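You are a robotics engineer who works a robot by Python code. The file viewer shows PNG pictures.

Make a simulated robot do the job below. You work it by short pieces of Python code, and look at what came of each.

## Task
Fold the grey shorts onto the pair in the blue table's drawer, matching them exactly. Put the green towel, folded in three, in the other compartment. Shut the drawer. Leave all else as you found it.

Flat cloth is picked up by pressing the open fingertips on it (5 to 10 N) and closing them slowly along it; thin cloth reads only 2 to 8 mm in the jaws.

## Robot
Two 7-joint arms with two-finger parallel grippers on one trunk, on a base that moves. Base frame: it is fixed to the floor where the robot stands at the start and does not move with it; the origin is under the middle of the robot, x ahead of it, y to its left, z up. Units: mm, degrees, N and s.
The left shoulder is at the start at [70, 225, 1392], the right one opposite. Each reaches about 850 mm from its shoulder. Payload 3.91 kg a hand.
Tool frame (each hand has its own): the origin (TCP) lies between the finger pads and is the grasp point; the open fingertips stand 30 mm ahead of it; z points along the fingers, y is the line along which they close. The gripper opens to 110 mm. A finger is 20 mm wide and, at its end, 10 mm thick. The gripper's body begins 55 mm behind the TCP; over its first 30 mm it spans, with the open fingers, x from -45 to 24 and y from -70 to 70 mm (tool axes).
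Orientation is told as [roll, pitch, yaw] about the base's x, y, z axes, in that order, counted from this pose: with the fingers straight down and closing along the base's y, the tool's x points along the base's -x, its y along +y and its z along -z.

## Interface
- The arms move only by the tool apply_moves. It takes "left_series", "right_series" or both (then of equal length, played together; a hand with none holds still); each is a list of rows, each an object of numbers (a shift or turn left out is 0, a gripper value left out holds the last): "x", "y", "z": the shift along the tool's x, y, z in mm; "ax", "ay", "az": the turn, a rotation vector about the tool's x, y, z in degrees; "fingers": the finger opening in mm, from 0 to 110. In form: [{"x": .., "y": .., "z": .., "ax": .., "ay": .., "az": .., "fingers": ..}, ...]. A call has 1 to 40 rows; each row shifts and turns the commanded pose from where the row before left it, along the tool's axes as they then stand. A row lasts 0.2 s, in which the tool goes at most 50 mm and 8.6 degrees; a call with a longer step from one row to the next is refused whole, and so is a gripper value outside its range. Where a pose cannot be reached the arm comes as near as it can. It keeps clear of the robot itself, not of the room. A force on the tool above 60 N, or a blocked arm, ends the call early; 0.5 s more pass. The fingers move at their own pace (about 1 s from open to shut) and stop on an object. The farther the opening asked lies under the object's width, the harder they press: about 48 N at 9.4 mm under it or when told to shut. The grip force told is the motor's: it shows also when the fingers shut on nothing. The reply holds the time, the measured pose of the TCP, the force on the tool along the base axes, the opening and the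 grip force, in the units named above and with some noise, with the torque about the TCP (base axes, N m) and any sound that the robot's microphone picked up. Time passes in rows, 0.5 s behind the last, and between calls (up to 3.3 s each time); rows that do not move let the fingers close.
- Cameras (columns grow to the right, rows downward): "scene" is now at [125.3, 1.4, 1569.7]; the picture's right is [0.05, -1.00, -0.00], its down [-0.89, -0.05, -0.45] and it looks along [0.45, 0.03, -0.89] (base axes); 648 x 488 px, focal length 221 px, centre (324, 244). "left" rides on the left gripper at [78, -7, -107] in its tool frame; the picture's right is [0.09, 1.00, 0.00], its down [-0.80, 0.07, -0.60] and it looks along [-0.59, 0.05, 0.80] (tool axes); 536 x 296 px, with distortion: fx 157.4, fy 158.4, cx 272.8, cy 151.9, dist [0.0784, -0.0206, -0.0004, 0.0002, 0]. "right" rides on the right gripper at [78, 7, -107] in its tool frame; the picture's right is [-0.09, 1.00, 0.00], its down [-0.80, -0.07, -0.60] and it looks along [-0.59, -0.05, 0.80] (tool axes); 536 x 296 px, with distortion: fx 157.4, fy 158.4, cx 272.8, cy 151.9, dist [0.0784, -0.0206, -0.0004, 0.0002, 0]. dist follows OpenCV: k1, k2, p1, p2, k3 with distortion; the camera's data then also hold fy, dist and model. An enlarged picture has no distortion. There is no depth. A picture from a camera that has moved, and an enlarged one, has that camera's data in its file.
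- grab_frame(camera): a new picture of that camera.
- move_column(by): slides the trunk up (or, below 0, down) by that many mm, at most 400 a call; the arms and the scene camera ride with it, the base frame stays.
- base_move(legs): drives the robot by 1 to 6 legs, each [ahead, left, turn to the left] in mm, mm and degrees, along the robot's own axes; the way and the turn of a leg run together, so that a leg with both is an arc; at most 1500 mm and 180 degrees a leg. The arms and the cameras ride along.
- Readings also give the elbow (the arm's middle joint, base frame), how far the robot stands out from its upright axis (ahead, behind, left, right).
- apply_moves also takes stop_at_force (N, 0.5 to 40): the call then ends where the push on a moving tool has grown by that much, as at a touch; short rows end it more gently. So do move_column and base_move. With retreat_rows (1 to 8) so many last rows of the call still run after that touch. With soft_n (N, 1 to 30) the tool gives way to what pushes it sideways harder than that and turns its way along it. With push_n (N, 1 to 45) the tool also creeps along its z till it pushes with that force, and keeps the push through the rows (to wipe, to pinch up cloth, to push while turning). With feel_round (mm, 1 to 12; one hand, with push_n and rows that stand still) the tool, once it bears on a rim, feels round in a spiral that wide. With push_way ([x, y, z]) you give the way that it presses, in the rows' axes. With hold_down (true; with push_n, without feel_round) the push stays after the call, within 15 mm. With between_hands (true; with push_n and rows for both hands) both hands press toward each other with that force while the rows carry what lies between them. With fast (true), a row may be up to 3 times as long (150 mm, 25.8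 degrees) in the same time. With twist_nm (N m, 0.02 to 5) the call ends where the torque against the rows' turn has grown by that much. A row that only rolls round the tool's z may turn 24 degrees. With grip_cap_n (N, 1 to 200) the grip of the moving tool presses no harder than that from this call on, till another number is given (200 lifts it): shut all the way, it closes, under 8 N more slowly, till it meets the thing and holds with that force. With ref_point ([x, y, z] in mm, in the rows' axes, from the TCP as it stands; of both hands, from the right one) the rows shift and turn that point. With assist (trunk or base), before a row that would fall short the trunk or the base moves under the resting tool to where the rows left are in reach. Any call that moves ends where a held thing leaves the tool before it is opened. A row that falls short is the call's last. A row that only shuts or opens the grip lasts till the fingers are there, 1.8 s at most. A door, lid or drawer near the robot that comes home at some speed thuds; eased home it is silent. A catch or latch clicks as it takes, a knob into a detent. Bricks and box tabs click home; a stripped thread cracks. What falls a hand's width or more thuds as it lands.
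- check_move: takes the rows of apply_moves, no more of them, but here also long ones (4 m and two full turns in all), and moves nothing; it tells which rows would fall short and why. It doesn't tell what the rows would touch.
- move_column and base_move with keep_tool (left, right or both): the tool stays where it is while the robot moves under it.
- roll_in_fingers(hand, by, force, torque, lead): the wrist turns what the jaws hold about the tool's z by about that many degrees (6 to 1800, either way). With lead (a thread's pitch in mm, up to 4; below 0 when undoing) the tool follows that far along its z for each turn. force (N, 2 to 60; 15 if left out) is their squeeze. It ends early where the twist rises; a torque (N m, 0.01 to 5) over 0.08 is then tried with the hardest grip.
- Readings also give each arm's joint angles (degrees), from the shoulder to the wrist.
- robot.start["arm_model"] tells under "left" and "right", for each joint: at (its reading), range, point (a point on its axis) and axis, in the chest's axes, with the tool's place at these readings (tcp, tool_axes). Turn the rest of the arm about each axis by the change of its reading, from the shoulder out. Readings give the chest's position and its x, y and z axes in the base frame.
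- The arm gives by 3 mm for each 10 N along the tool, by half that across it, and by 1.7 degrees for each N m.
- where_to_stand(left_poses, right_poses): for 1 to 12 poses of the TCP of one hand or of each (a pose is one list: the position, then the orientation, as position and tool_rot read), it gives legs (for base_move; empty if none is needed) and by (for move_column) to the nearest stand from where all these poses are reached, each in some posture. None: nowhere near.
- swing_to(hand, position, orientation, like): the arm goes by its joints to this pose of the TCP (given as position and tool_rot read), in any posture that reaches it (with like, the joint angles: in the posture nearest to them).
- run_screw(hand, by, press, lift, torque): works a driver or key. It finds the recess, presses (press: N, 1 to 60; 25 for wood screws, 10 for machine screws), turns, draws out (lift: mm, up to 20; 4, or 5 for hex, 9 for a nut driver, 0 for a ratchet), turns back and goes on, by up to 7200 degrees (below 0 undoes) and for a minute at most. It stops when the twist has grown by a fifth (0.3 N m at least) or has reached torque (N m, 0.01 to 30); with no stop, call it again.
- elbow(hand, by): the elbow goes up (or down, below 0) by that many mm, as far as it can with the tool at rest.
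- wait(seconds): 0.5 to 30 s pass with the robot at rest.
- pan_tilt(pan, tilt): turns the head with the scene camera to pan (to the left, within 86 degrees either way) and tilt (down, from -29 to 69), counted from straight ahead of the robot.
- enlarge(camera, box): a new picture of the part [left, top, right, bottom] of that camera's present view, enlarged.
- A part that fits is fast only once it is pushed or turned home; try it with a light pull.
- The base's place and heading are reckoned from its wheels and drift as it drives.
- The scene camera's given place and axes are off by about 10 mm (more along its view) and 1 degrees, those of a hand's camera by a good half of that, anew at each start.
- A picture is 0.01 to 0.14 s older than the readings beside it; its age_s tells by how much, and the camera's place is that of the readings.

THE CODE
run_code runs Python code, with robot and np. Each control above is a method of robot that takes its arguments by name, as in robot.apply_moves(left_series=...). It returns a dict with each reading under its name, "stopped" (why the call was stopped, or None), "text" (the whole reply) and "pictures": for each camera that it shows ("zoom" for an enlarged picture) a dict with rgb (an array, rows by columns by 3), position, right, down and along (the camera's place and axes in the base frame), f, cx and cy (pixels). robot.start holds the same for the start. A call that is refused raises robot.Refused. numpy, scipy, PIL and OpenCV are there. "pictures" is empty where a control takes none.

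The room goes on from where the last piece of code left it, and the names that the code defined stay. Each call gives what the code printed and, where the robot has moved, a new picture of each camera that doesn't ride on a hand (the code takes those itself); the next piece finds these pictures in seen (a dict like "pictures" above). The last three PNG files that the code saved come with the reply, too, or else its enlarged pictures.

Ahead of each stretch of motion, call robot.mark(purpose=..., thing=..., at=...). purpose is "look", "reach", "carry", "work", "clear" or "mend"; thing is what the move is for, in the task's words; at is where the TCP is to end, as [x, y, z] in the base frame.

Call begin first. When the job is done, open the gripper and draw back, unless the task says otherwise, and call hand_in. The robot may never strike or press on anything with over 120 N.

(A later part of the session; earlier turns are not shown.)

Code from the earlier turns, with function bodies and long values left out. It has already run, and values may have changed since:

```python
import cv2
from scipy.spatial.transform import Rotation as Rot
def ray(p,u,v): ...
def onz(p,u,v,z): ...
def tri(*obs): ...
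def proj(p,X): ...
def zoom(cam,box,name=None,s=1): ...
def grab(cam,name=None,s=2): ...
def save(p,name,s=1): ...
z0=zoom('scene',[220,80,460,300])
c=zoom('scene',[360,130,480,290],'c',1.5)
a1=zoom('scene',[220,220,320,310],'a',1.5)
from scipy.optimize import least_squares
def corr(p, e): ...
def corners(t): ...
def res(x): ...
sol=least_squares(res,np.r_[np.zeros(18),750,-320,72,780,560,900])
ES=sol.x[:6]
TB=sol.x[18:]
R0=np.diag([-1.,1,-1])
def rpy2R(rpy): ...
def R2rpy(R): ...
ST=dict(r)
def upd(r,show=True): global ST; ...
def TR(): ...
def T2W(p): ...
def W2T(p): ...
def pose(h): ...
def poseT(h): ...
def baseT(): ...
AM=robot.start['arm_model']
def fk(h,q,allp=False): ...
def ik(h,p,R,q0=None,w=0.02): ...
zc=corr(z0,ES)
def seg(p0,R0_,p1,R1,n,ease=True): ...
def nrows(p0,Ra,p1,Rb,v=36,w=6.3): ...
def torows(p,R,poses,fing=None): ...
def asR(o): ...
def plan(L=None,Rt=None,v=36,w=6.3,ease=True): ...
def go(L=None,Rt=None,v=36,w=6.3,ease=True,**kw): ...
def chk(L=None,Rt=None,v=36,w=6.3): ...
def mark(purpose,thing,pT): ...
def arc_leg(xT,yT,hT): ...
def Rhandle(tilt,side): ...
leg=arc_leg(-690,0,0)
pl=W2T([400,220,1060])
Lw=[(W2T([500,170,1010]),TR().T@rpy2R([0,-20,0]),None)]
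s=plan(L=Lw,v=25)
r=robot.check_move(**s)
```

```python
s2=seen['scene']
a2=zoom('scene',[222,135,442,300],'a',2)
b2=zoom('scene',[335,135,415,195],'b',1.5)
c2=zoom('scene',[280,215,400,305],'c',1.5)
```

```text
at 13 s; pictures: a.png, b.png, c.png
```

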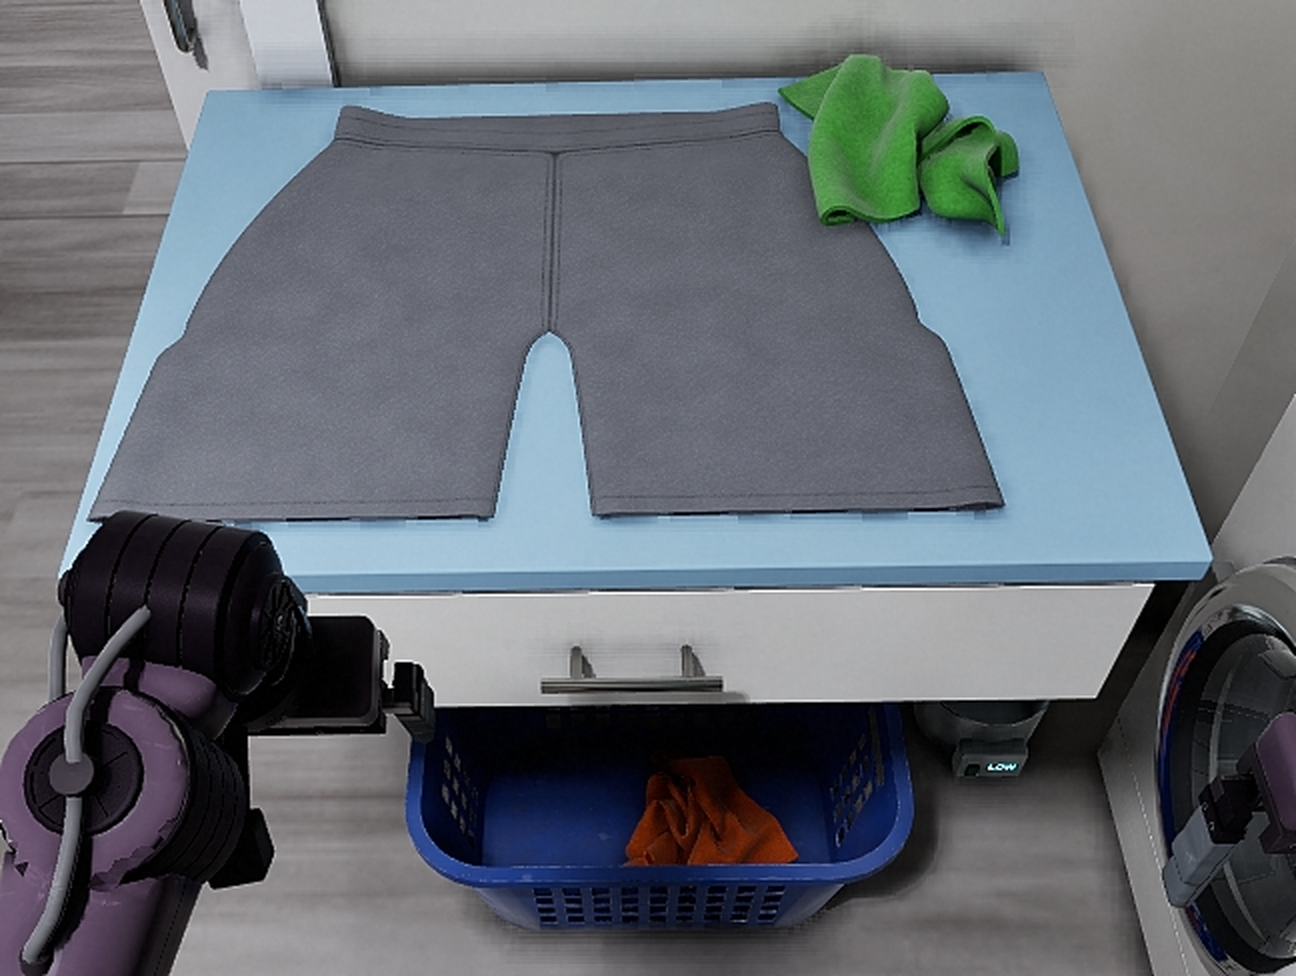

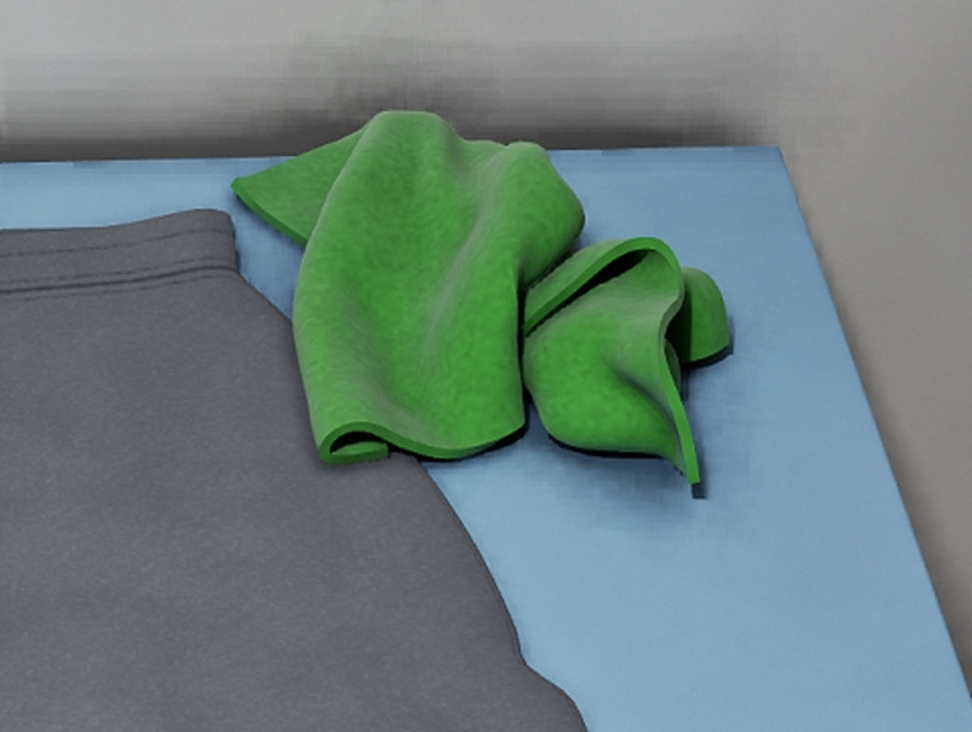

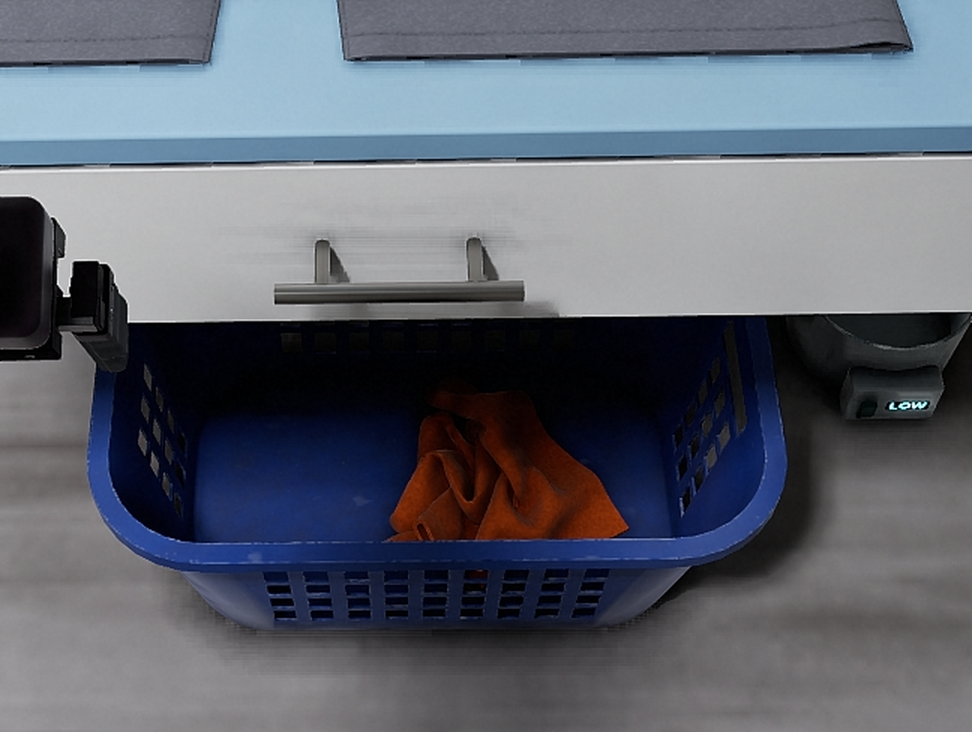

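```python
tobs2=[(a2,'s',(208/2,91/2),'BL'),(b2,'s',(779/1.5,146/1.5),'BR'),(a2,'s',(1213/2,560/2),'FR'),(a2,'s',(58/2,577/2),'FL')]
hobs=[(c,(452/1.5,391/1.5),0,0),(a1,(135/1.5,517/1.5),0,0),(c,(479/1.5,287/1.5),1,0),(a1,(13/1.5,373/1.5),1,0),(c2,(274/1.5,294/1.5),0,1),(c2,(524/1.5,291/1.5),1,1)]
def tw(t,p):
    return Rot.from_euler('z',t[2],degrees=True).apply(p)+[t[0],t[1],0]
def res2(x):
    o=list(res(x[:24]));t2=np.r_[x[24:27],x[21:24]];C=corners(t2)
    for p,k,uv,n in tobs2: o+=list((proj(corr(p,x[:6]),C[n])[0]-uv)/p['f']/0.0015)
    hx,hy,hz,hl=x[27:31]
    for p,uv,e,st in hobs:
        X=tw(t2 if st else x[18:24],[hx,hy+(hl/2 if e==0 else -hl/2),hz]);o+=list((proj(corr(p,x[:6]),X)[0]-uv)/p['f']/0.002)
    return np.array(o)
sol2=least_squares(res2,np.r_[sol.x,sol.x[18:21],-34,0,807,134])
x=sol2.x;print(x[:18].reshape(3,6),x[18:24],x[24:27],x[27:],sol2.fun[-20:])
ES=x[:6];EL=x[6:12];ER=x[12:18];TB=np.r_[x[24:27],x[21:24]];HND=x[27:31]
print('base',baseT())
def S(p): return corr(p,ES)
def pT(p,u,v,z=902): return W2T(onz(p,u,v,z))
def ortho(p,z=902,xr=(-60,620),yr=(-430,430),s=1.4,name=None,grid=True,marks=()):
    xs=np.arange(xr[1],xr[0],-1/s);ys=np.arange(yr[1],yr[0],-1/s)
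    X,Y=np.meshgrid(xs,ys,indexing='ij');P=T2W(np.c_[X.ravel(),Y.ravel(),np.full(X.size,z)])
    uv=proj(p,P).astype(np.float32).reshape(*X.shape,2)
    im=cv2.remap(p['rgb'],uv[...,0]-0.5,uv[...,1]-0.5,cv2.INTER_CUBIC)
    raw=im.copy()
    if grid:
        ov=im.copy()
        for gx in range(int(np.ceil(xr[0]/50)*50),int(xr[1]),50):
            v=int(round((xr[1]-gx)*s));cv2.line(ov,(0,v),(im.shape[1],v),(255,255,0),1)
        for gy in range(int(np.ceil(yr[0]/50)*50),int(yr[1]),50):
            u=int(round((yr[1]-gy)*s));cv2.line(ov,(u,0),(u,im.shape[0]),(255,255,0),1)
        im=cv2.addWeighted(im,0.78,ov,0.22,0)
        for gx in range(int(np.ceil(xr[0]/50)*50),int(xr[1]),50):
            cv2.putText(im,str(gx),(2,int((xr[1]-gx)*s)-2),0,0.42,(255,60,60),1,cv2.LINE_AA)
        for gy in range(int(np.ceil(yr[0]/50)*50),int(yr[1]),50):
            cv2.putText(im,str(gy),(int((yr[1]-gy)*s)+2,12),0,0.42,(255,60,60),1,cv2.LINE_AA)
    for m in marks: cv2.drawMarker(im,(int((yr[1]-m[1])*s),int((xr[1]-m[0])*s)),(255,0,255),cv2.MARKER_CROSS,12,1)
    if name: save(im,name)
    return raw
ortho(S(a2),name='a')
print('basket bottom front',pT(S(c2),450/1.5,630/1.5,0),'rim',[pT(S(c2),450/1.5,570/1.5,zz) for zz in(200,250,300)])
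print('drawer front',[pT(S(a2),1155/2,584/2,zz) for zz in (860,870)],[pT(S(a2),1097/2,698/2,zz) for zz in (700,720,740)])
```

```text
[[  0.33  -1.07   0.89  -4.27  -3.7  -10.68]
 [ -0.42   0.26   0.39   1.42   6.75  -4.37]
 [ -0.31  -0.34   0.06  -3.24   3.89   7.81]] [ 738.05 -307.28   71.15  780.47  579.12  899.99] [ 705.63 -289.58   72.78] [-33.62  -0.12 807.66 129.46] [-0.39  0.09  0.44 -0.04 -0.28 -0.03  0.27 -0.01  0.13 -0.47  0.71  0.57  0.15 -0.73 -0.08  0.37  0.34  0.08 -0.38  0.03]
base [-682.09    0.35    0.12]
basket bottom front [117.91 -45.25   0.  ] rim [array([ 87.35, -40.91, 200.  ]), array([ 64.46, -39.39, 250.  ]), array([ 41.58, -37.87, 300.  ])]
drawer front [array([  11.05, -367.53,  860.  ]), array([   3.39, -362.48,  870.  ])] [array([  19.12, -374.36,  700.  ]), array([   6.36, -365.93,  720.  ]), array([  -6.4 , -357.49,  740.  ])]
at 13 s; pictures: a.png
```

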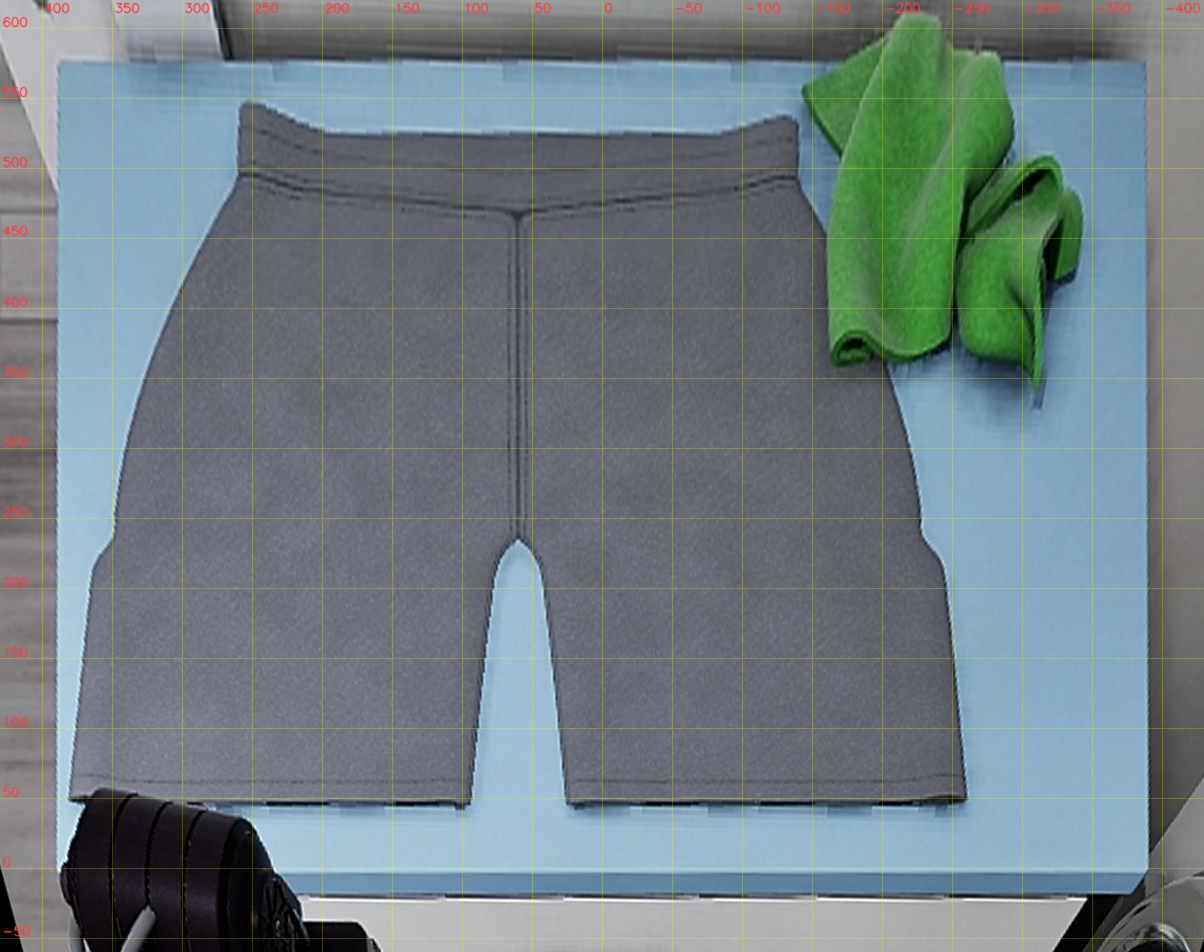

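```python
def hgrasp(tilt,side,x=HND[0],back=8):
    R=Rhandle(tilt,side);return np.array([x,0,HND[2]])-R[:,2]*back,R
for h in('left','right'):
  for side in(1,-1):
    for tilt in(25,35):
        p,R=hgrasp(tilt,side)
        W=[(p-R[:,2]*70,R,50),(p,R,None),(p-[380,0,0],R,None)]
        s=plan(**{'L' if h=='left' else 'Rt':W},v=45,w=8,ease=False)
        print(h,side,tilt,len(s[h+'_series']),robot.check_move(**s)['text'][:330])
```

```text
left 1 25 24 left hand would fall short: row 15 (row 15: the arm would meet the robot's body; short by 26.0 mm and 0.0 degrees; another posture of the arm reaches the last pose; with assist the robot looks for a place from which the rows are in reach)
left 1 35 23 left hand would fall short: row 14 (row 14: the arm is stretched; short by 9.0 mm and 0.0 degrees; another posture of the arm reaches the last pose; with assist the robot looks for a place from which the rows are in reach)
left -1 25 24 left hand would fall short: row 13, 15 (row 13: the arm would meet the robot's body; short by 10.0 mm and 4.0 degrees; another posture of the arm reaches the last pose; with assist the robot looks for a place from which the rows are in reach)
left -1 35 23 left hand would fall short: row 13 (row 13: the arm would meet the robot's body; short by 22.0 mm and 0.0 degrees; another posture of the arm reaches the last pose; with assist the robot looks for a place from which the rows are in reach)
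right 1 25 25 right hand would fall short: row 15, 16, 25 (row 15: the arm would meet the robot's body; short by 12.0 mm and 0.0 degrees; another posture of the arm reaches the last pose; with assist the robot looks for a place from which the rows are in reach)
right 1 35 24 right hand would fall short: row 15 (row 15: the arm is stretched; short by 12.0 mm and 0.0 degrees; another posture of the arm reaches the last pose; with assist the robot looks for a place from which the rows are in reach)
right -1 25 25 right hand would fall short: row 16, 23, 24, 25 (row 16: the arm is stretched; short by 23.0 mm and 0.0 degrees; another posture of the arm reaches the last pose; with assist the robot looks for a place from which the rows are in reach)
right -1 35 24 right hand would fall short: row 15 (row 15: the arm is stretched; short by 7.0 mm and 0.0 degrees; another posture of the arm reaches the last pose; with assist the robot looks for a place from which the rows are in reach)
at 13 s; pictures: scene
```

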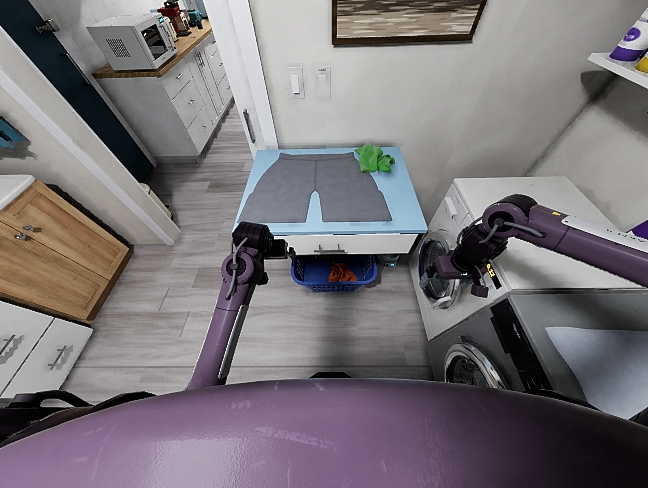

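```python
ph,Rh=hgrasp(33,1)
mark('reach','drawer handle',ph)
upd(robot.move_column(by=-60))
Lw=[(ph-Rh[:,2]*60,Rh,50)]
Rw=[([-240,-300,1030],[0,-10,0],None)]
chk(L=Lw+[(ph,Rh,None),(ph-[380,0,0],Rh,None)],Rt=Rw)
s=plan(L=Lw,Rt=Rw)
if 'short' not in robot.check_move(**s)['text']:
    upd(robot.apply_moves(**s))
    l1=grab('left','a')
    print(proj(corr(l1,EL),T2W([[HND[0],65,HND[2]],[HND[0],-65,HND[2]],[HND[0],0,HND[2]]]))*2)
    z=zoom('scene',[270,215,390,305],'b',1.5)
```

```text
t 13.9 stopped: None | base [503.4, -940.9, 72.9] chest z 1332.7 out [520.0, 260.0, 300.0, 570.0]
   left T [-184.6  172.6  951.9] rpy [0.1, -19.9, 73.0] F [-1.1, -1.1, -0.9] w 110.0 g 0.1 q [0.1, 3.8, -10.4, 109.7, 0.7, -89.4, 10.4]
   right T [-269.  -335.2  937.1] rpy [0.1, 0.1, 72.9] F [0.1, -1.0, -0.9] w 110.0 g 0.0 q [66.6, 68.7, -86.6, 104.2, -73.9, -12.5, 123.5]
29 rows: every row is in reach
t 18.2 stopped: None | base [503.4, -941.0, 72.9] chest z 1331.7 out [640.0, 260.0, 350.0, 570.0]
   left T [-90.6  -0.1 843.7] rpy [57.0, 0.1, -17.3] F [-1.5, -2.1, -0.4] w 50.2 g 0.0 q [49.2, 13.1, -103.5, 67.0, 18.8, -54.4, -2.4]
   right T [-241.6 -299.  1029.8] rpy [0.0, -9.8, 72.8] F [1.2, 0.7, 0.0] w 110.0 g 0.1 q [77.5, 70.0, -83.1, 116.0, -80.3, -13.2, 134.5]
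   >> left joints allow a turn about the tool's z of: [250.0, -180.0]
   >> right joints allow a turn about the tool's z of: [40.0, -310.0]
[[555.01  88.49]
 [537.02 308.36]
 [544.06 222.94]]
at 18 s; pictures: scene, a.png, b.png
```

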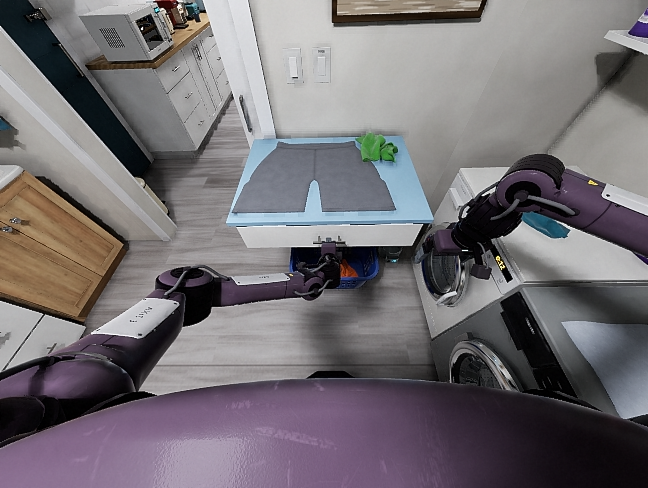

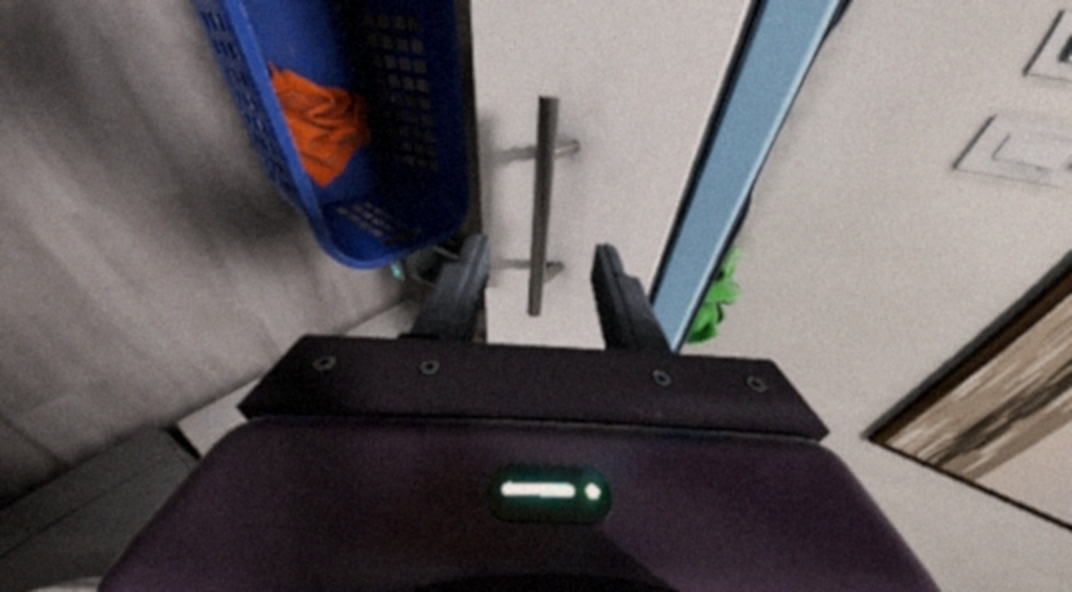

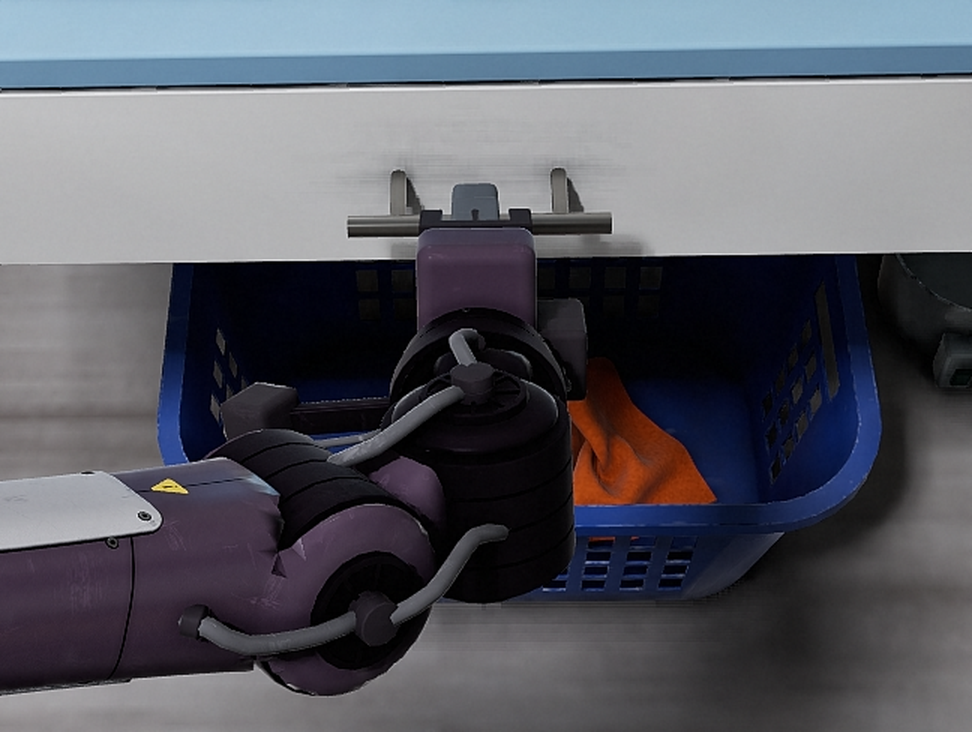

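```python
ph,Rh=hgrasp(33,1,back=11);ph=ph+[0,0,-1]
go(L=[(ph,Rh,32)],v=22)
upd(robot.apply_moves(left_series=[{'fingers':0}]))
if 6<ST['left_width']<18:
    p,R=poseT('left')
    mark('work','drawer',p-[360,0,0])
    go(L=[(p-[360,0,0],None,None)],v=24,soft_n=10)
```

```text
t 19.3 stopped: None | base [503.4, -941.0, 72.9] chest z 1331.7 out [680.0, 260.0, 300.0, 570.0]
   left T [-43.6  -0.6 812.8] rpy [56.8, -0.3, -17.3] F [-1.6, -1.8, -0.3] w 32.1 g 0.0 q [47.3, 4.1, -100.0, 46.4, 14.2, -42.8, 0.4]
   right T [-241.7 -299.1 1029.7] rpy [0.0, -9.8, 72.8] F [3.1, 0.8, -0.6] w 110.0 g 0.2 q [77.5, 70.0, -83.1, 116.0, -80.3, -13.2, 134.6]
   >> left joints allow a turn about the tool's z of: [240.0, -130.0]
t 21.0 stopped: None | base [503.3, -941.0, 72.9] chest z 1331.7 out [670.0, 260.0, 300.0, 570.0]
   left T [-43.8  -0.4 812.3] rpy [56.7, -0.2, -17.3] F [-4.5, -6.2, 0.0] w 10.6 g 48.4 q [47.2, 3.8, -99.8, 45.9, 13.9, -42.6, 0.4]
   right T [-242.3 -298.9 1030.1] rpy [0.0, -9.9, 72.8] F [2.9, 1.1, -0.7] w 110.0 g 0.0 q [77.5, 70.0, -83.1, 116.0, -80.3, -13.2, 134.5]
   >> left joints allow a turn about the tool's z of: [240.0, -130.0]
t 23.9 stopped: None | base [503.2, -940.9, 72.9] chest z 1332.0 out [470.0, 260.0, 290.0, 570.0]
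   left T [-330.3    0.4  812.2] rpy [57.6, -0.1, -17.2] F [0.3, 13.5, 6.1] w 10.6 g 48.2 q [46.4, 0.0, -148.4, 79.6, 83.3, -83.8, -24.4]
   right T [-241.3 -298.7 1029.9] rpy [0.0, -9.8, 72.8] F [0.7, 0.3, -1.4] w 110.0 g 0.0 q [77.4, 70.1, -83.1, 116.1, -80.2, -13.2, 134.5]
   >> left hand out of reach, approached as far as the arm can: row 12 (row 12: joint 3, 5 at its end (1 is at the shoulder); short by 9.0 mm and 0.0 degrees)
   >> left joints allow a turn about the tool's z of: [140.0, -190.0]
at 24 s; pictures: scene
```

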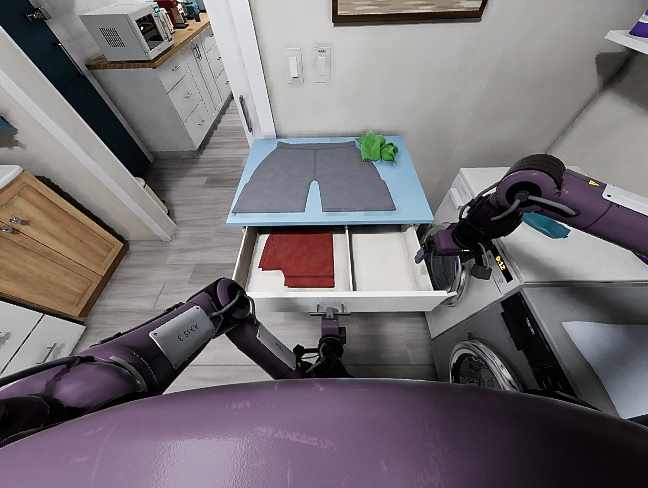

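```python
a3=zoom('scene',[225,190,460,325],'a',2)
b3=zoom('scene',[245,218,350,297],'b',2)
r3=grab('right','c')
```

```text
at 24 s; pictures: a.png, b.png, c.png
```

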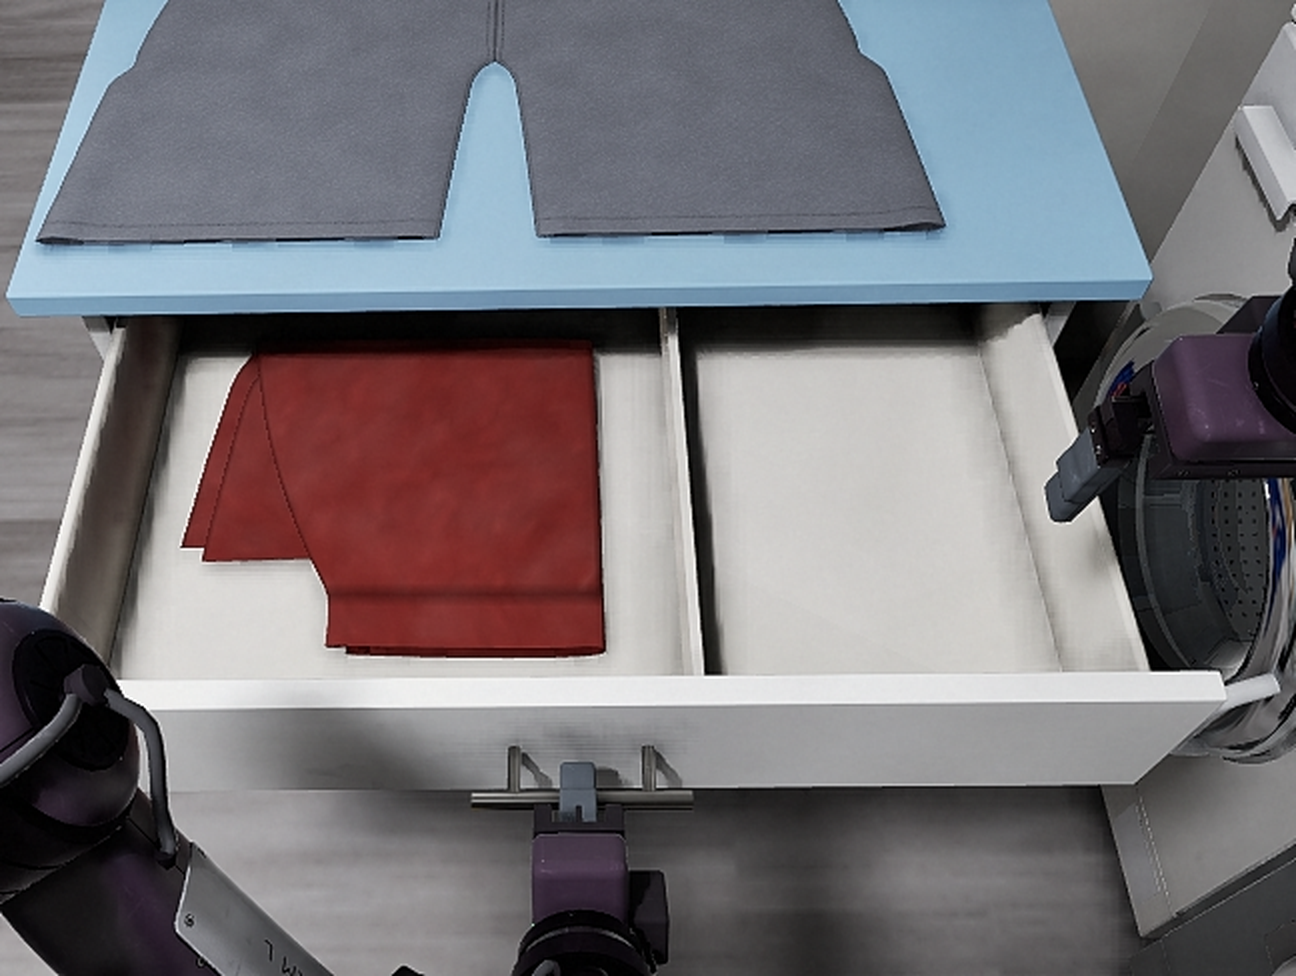

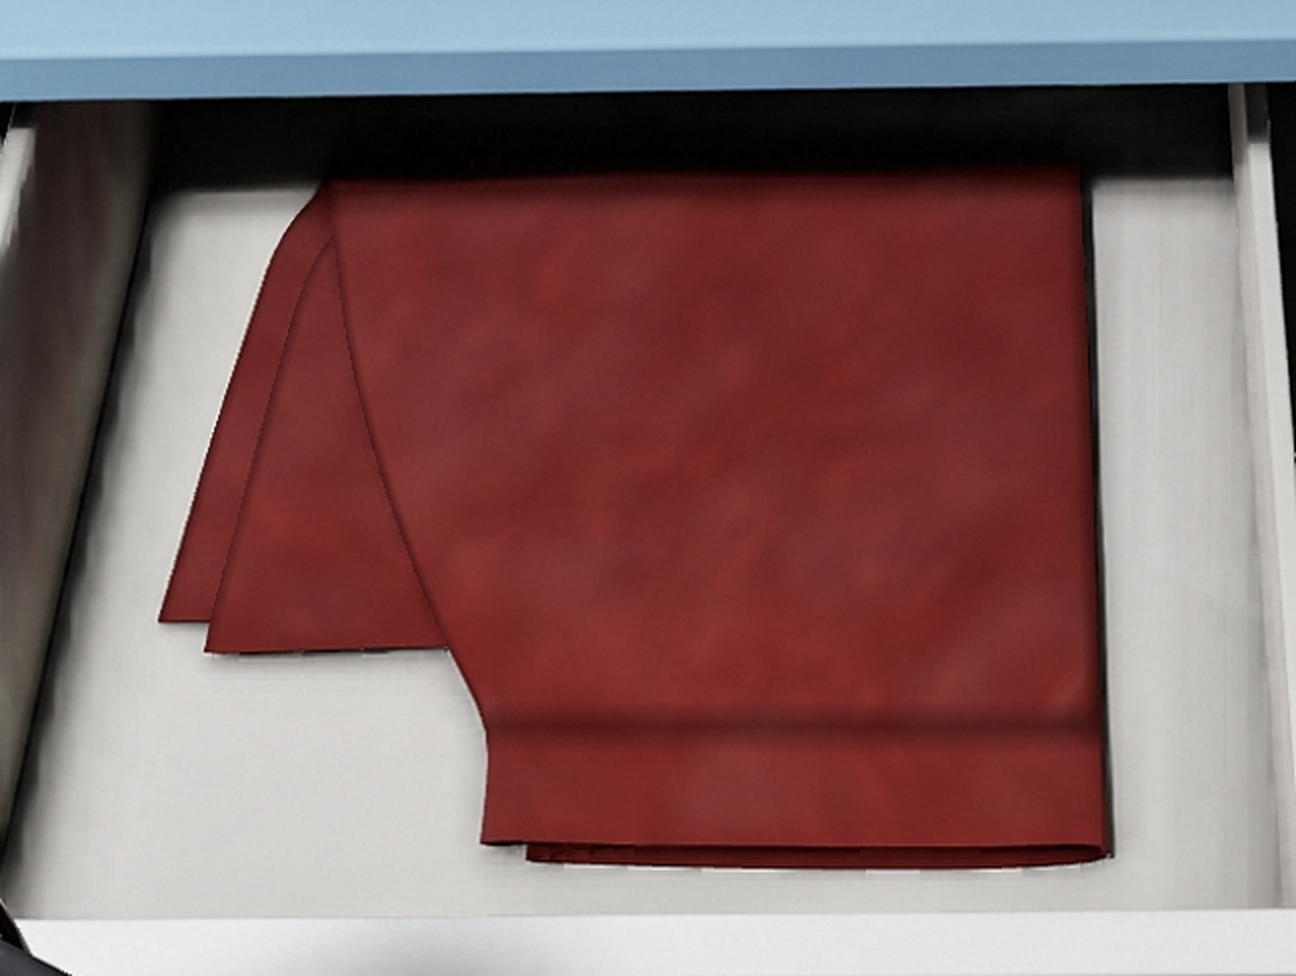

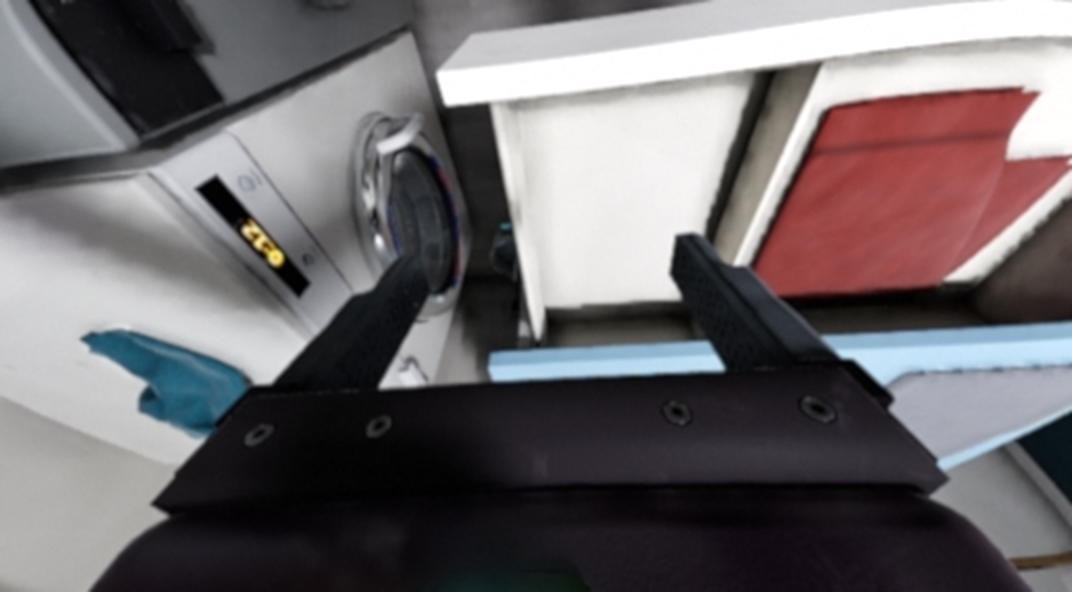

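```python
sb=S(b3);sa=S(a3);rr=corr(r3,ER)
for nm,ub,ur in [('waist right',(1105,846),(826,108)),('waist left',(482,843),(1040,92)),('notch',(449,648),(1004,160))]:
    X,e=tri((sb,ub[0]/2,ub[1]/2),(rr,ur[0]/2,ur[1]/2));print(nm,W2T(X),e)
X,e=tri((sa,1224/2,672/2),(rr,444/2,103/2));print('front panel inner top right',W2T(X),e)
X,e=tri((sa,1226/2,700/2),(rr,438/2,74/2));print('front panel outer top right',W2T(X),e)
def gam(p,g=0.45):
    q=dict(p);q['rgb']=(255*(p['rgb']/255.)**g).astype(np.uint8);return q
save(gam(b3,0.4),'a',2)
_=ortho(gam(sa,0.55),z=745,xr=(-330,150),yr=(-420,420),s=1.5,name='b')
_=ortho(gam(sb,0.55),z=750,xr=(-280,120),yr=(-60,400),s=2.4,name='c')
```

```text
waist right [-192.5   -17.56  745.42] [2.2, 2.2]
waist left [-191.32  174.97  753.69] [4.1, 4.1]
notch [-124.69  191.78  757.28] [4.4, 4.4]
front panel inner top right [-265.14 -369.8   862.58] [0.7, 0.7]
front panel outer top right [-279.08 -370.36  854.33] [0.3, 0.3]
at 24 s; pictures: a.png, b.png, c.png
```

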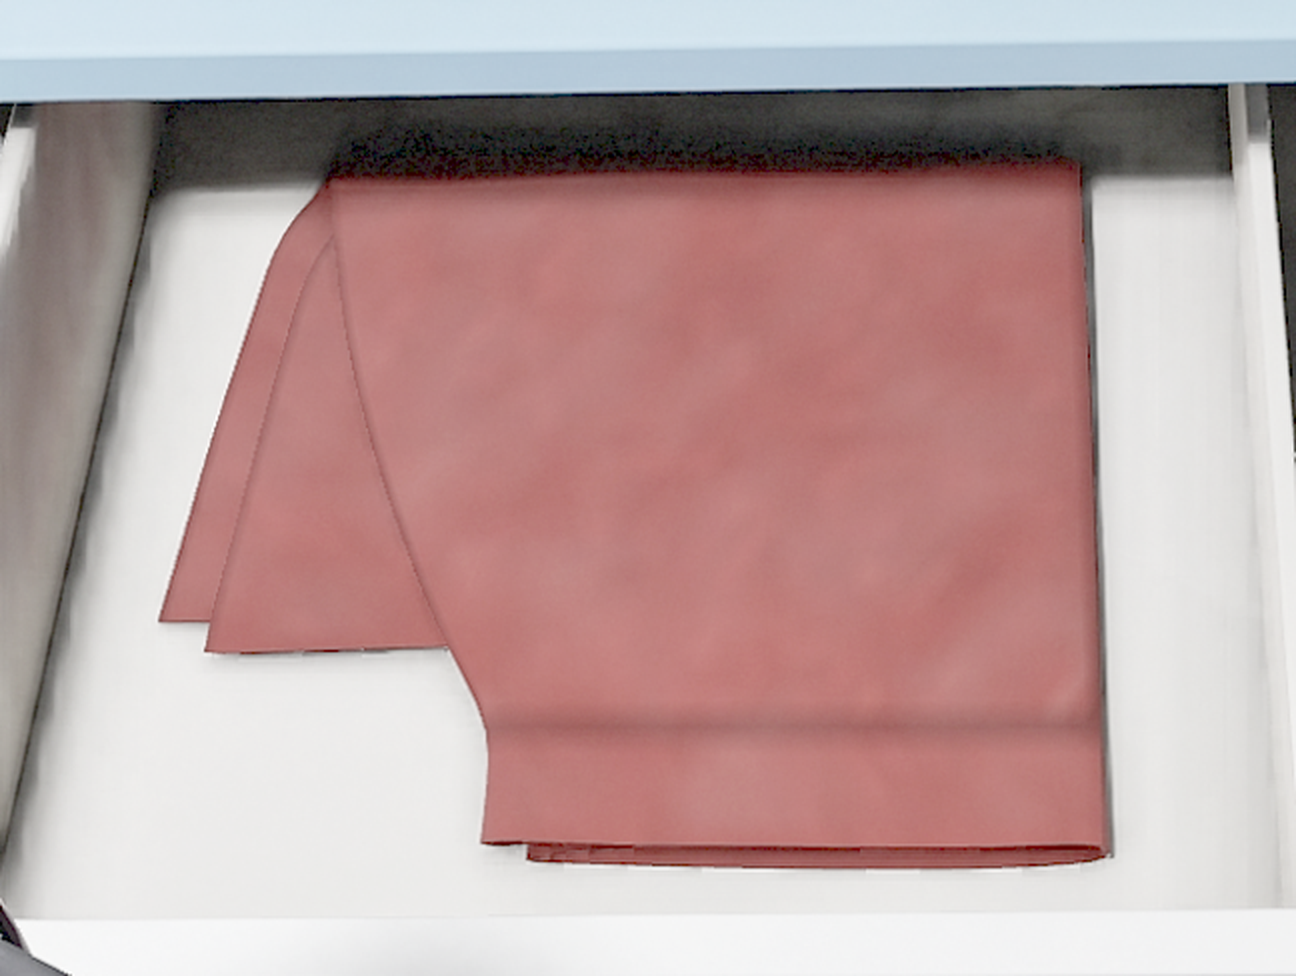

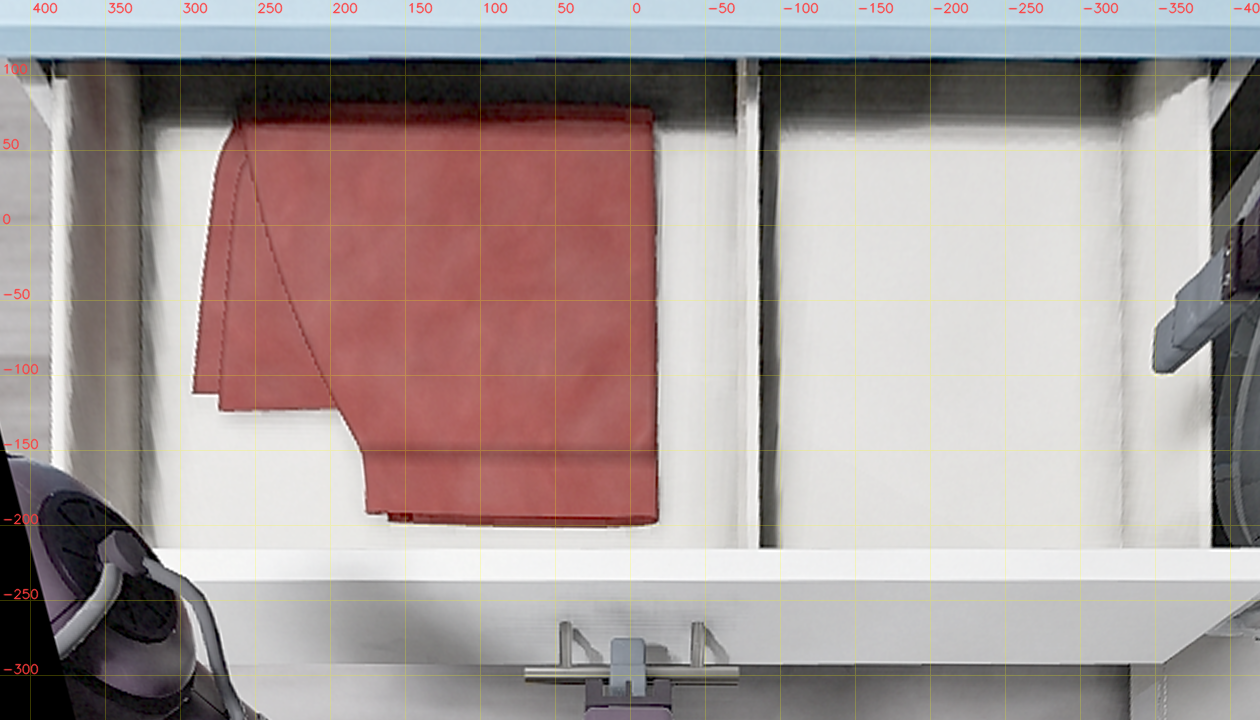

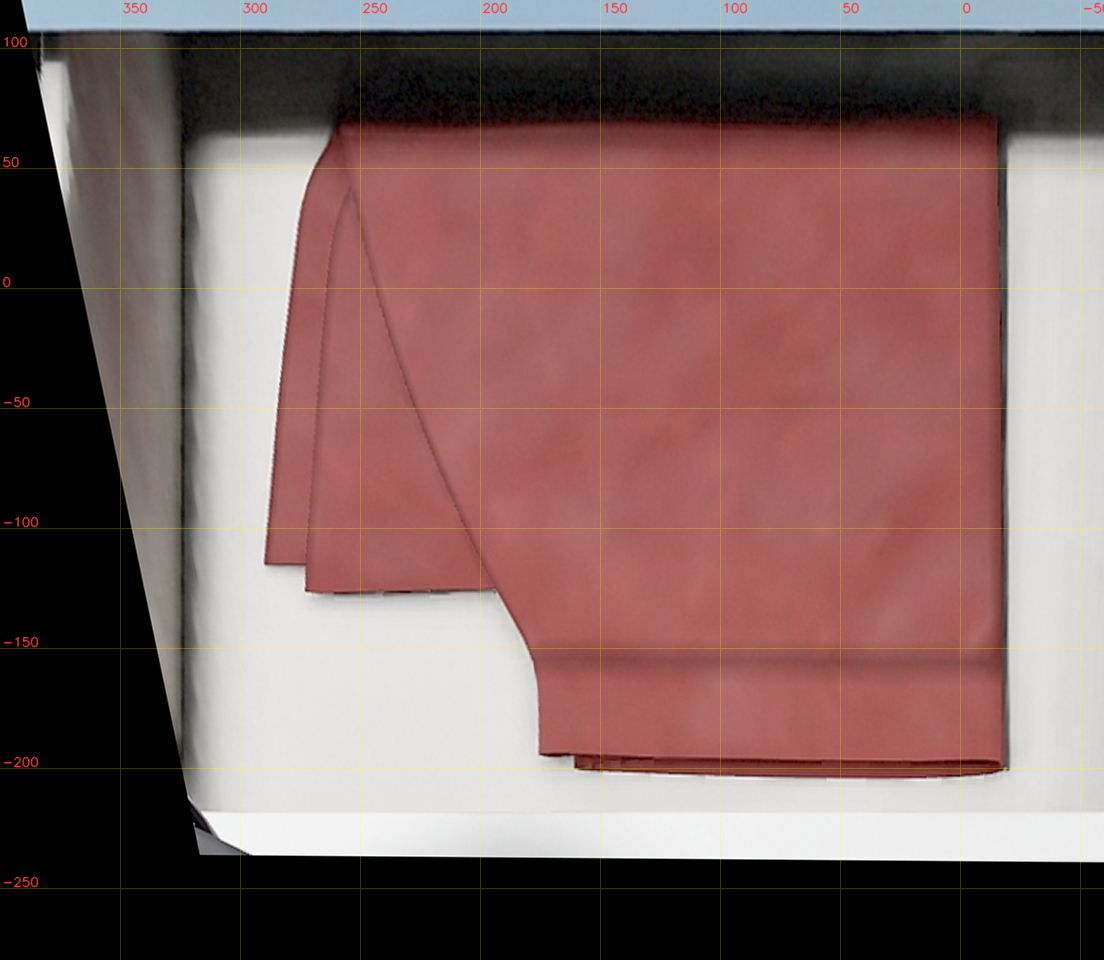

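```python
import time
b=baseT();print(b)
def probe(h,wps):
    s=plan(**{'L' if h=='left' else 'Rt':wps},v=40,w=8,ease=False)
    rows=s[h+'_series']
    if len(rows)>40: return 'too long %d'%len(rows)
    p,R=poseT(h);P=[]
    for r_ in rows:
        p=p+R@np.array([r_['x'],r_['y'],r_['z']]);R=R@Rot.from_rotvec(np.radians([r_['ax'],r_['ay'],r_['az']])).as_matrix();P.append(p)
    t=robot.check_move(**s)['text']
    import re
    m=re.search(r'\(row (\d+)',t)
    return (t[:260],(P[int(m.group(1))-1]-[b[0],b[1],0]).round(0)) if m else t
for z in (1000,900,800):
    for y in (-60,-200):
        print(z,y,probe('right',[([b[0]+330,y-100,z],[0,0,0],None),([b[0]+330,y,z],[0,0,0],None),([b[0]-200,y,z],[0,0,0],None)]))
zz=zoom('scene',[280,340,380,410],'a',1.5)
```

```text
[-682.05    0.57    0.12]
1000 -60 ('right hand would fall short: row 6, 7, 8, 9, 10, 11, 12, 13, 14, 15, 16, 17, 18, 19, 20, 21, 22 (row 6: joint 5, 7 at its end (1 is at the shoulder); short by 12.0 mm and 0.0 degrees; the last pose is in reach with the trunk moved by 100.0 mm; with assist the ', array([ 330., -127., 1000.]))
1000 -200 ('right hand would fall short: row 9, 10, 11, 12, 13, 14, 15, 16, 17, 18, 19, 20 (row 9: joint 4, 5, 7 at its end (1 is at the shoulder); short by 40.0 mm and 0.0 degrees; another posture of the arm reaches the last pose; with assist the robot looks for a place ', array([ 216., -201., 1000.]))
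900 -60 ('right hand would fall short: row 10, 11, 12, 13, 14, 15, 16, 17, 18, 19, 20, 21, 22, 23 (row 10: joint 5, 7 at its end (1 is at the shoulder); short by 11.0 mm and 0.0 degrees; another posture of the arm reaches the last pose; with assist the robot looks for a', array([292., -61., 900.]))
900 -200 ('right hand would fall short: row 15, 16 (row 15: joint 3, 4 at its end (1 is at the shoulder); short by 19.0 mm and 0.0 degrees; another posture of the arm reaches the last pose; with assist the robot looks for a place from which the rows are in reach)', array([  65., -201.,  900.]))
800 -60 ('right hand would fall short: row 12, 13, 14, 15, 16, 17, 18, 19, 20, 21, 22, 23, 24, 25 (row 12: the arm would meet the other arm; short by 11.0 mm and 0.0 degrees; no clear posture reaches the last pose from here; it does with the base 100.0 mm ahead and 0.0 ', array([292., -61., 800.]))
800 -200 every row is in reach
at 24 s; pictures: scene, a.png
```

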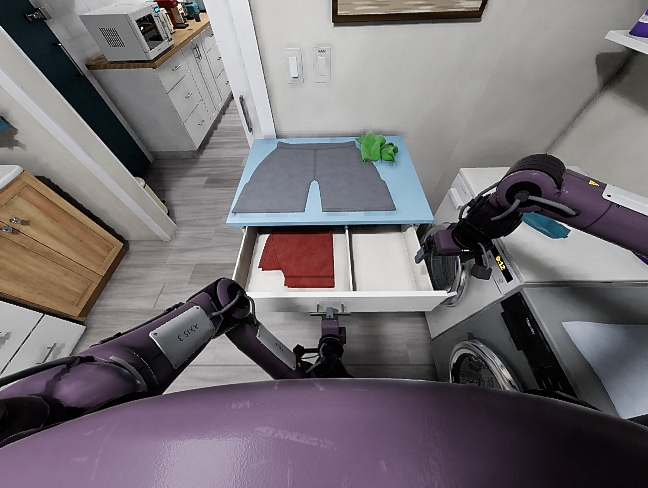

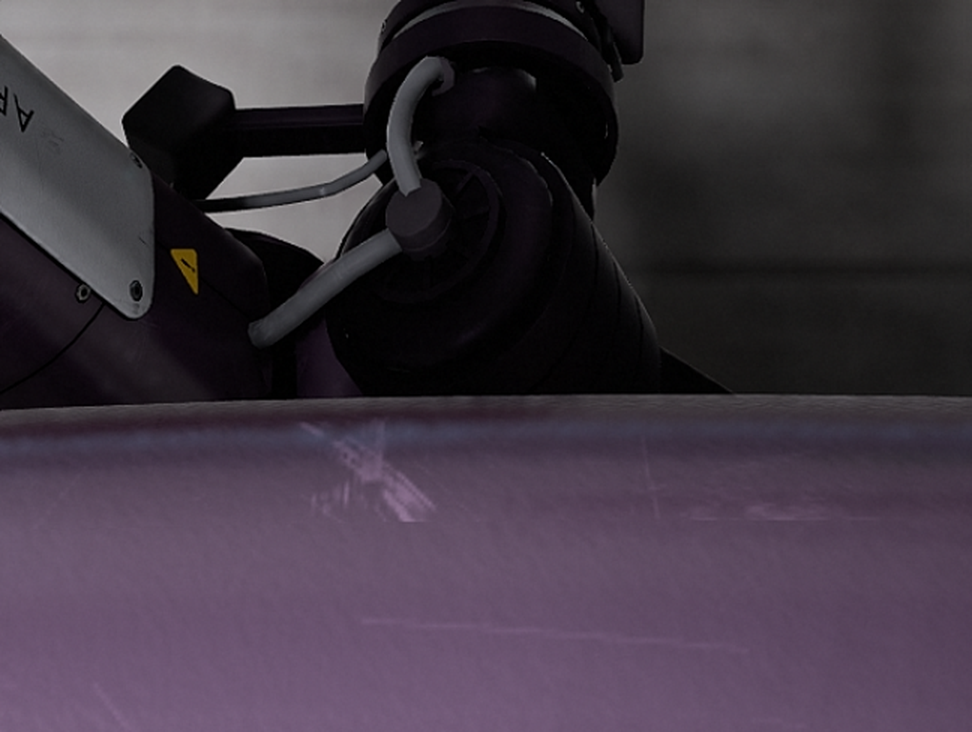

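```python
p,R=poseT('left')
mark('work','drawer',[-44,0,812])
go(L=[([-66,0,812.3],Rh,None),([-45,0,812.3],Rh,None,4)],v=30,soft_n=10)
```

```text
t 26.9 stopped: None | base [503.4, -941.0, 72.9] chest z 1331.6 out [660.0, 260.0, 300.0, 570.0]
   left T [-61.    0.3 811.9] rpy [58.0, 0.1, -16.5] F [-9.4, -16.2, 4.1] w 10.6 g 48.6 q [43.0, 4.8, -96.0, 48.4, 21.5, -43.7, -8.6]
   right T [-242.5 -298.9 1030.4] rpy [0.0, -9.9, 72.8] F [0.0, -0.4, -0.3] w 110.0 g 0.0 q [77.5, 69.7, -83.2, 115.4, -80.3, -13.1, 134.3]
   >> left joints allow a turn about the tool's z of: [240.0, -110.0]
at 27 s; pictures: scene
```

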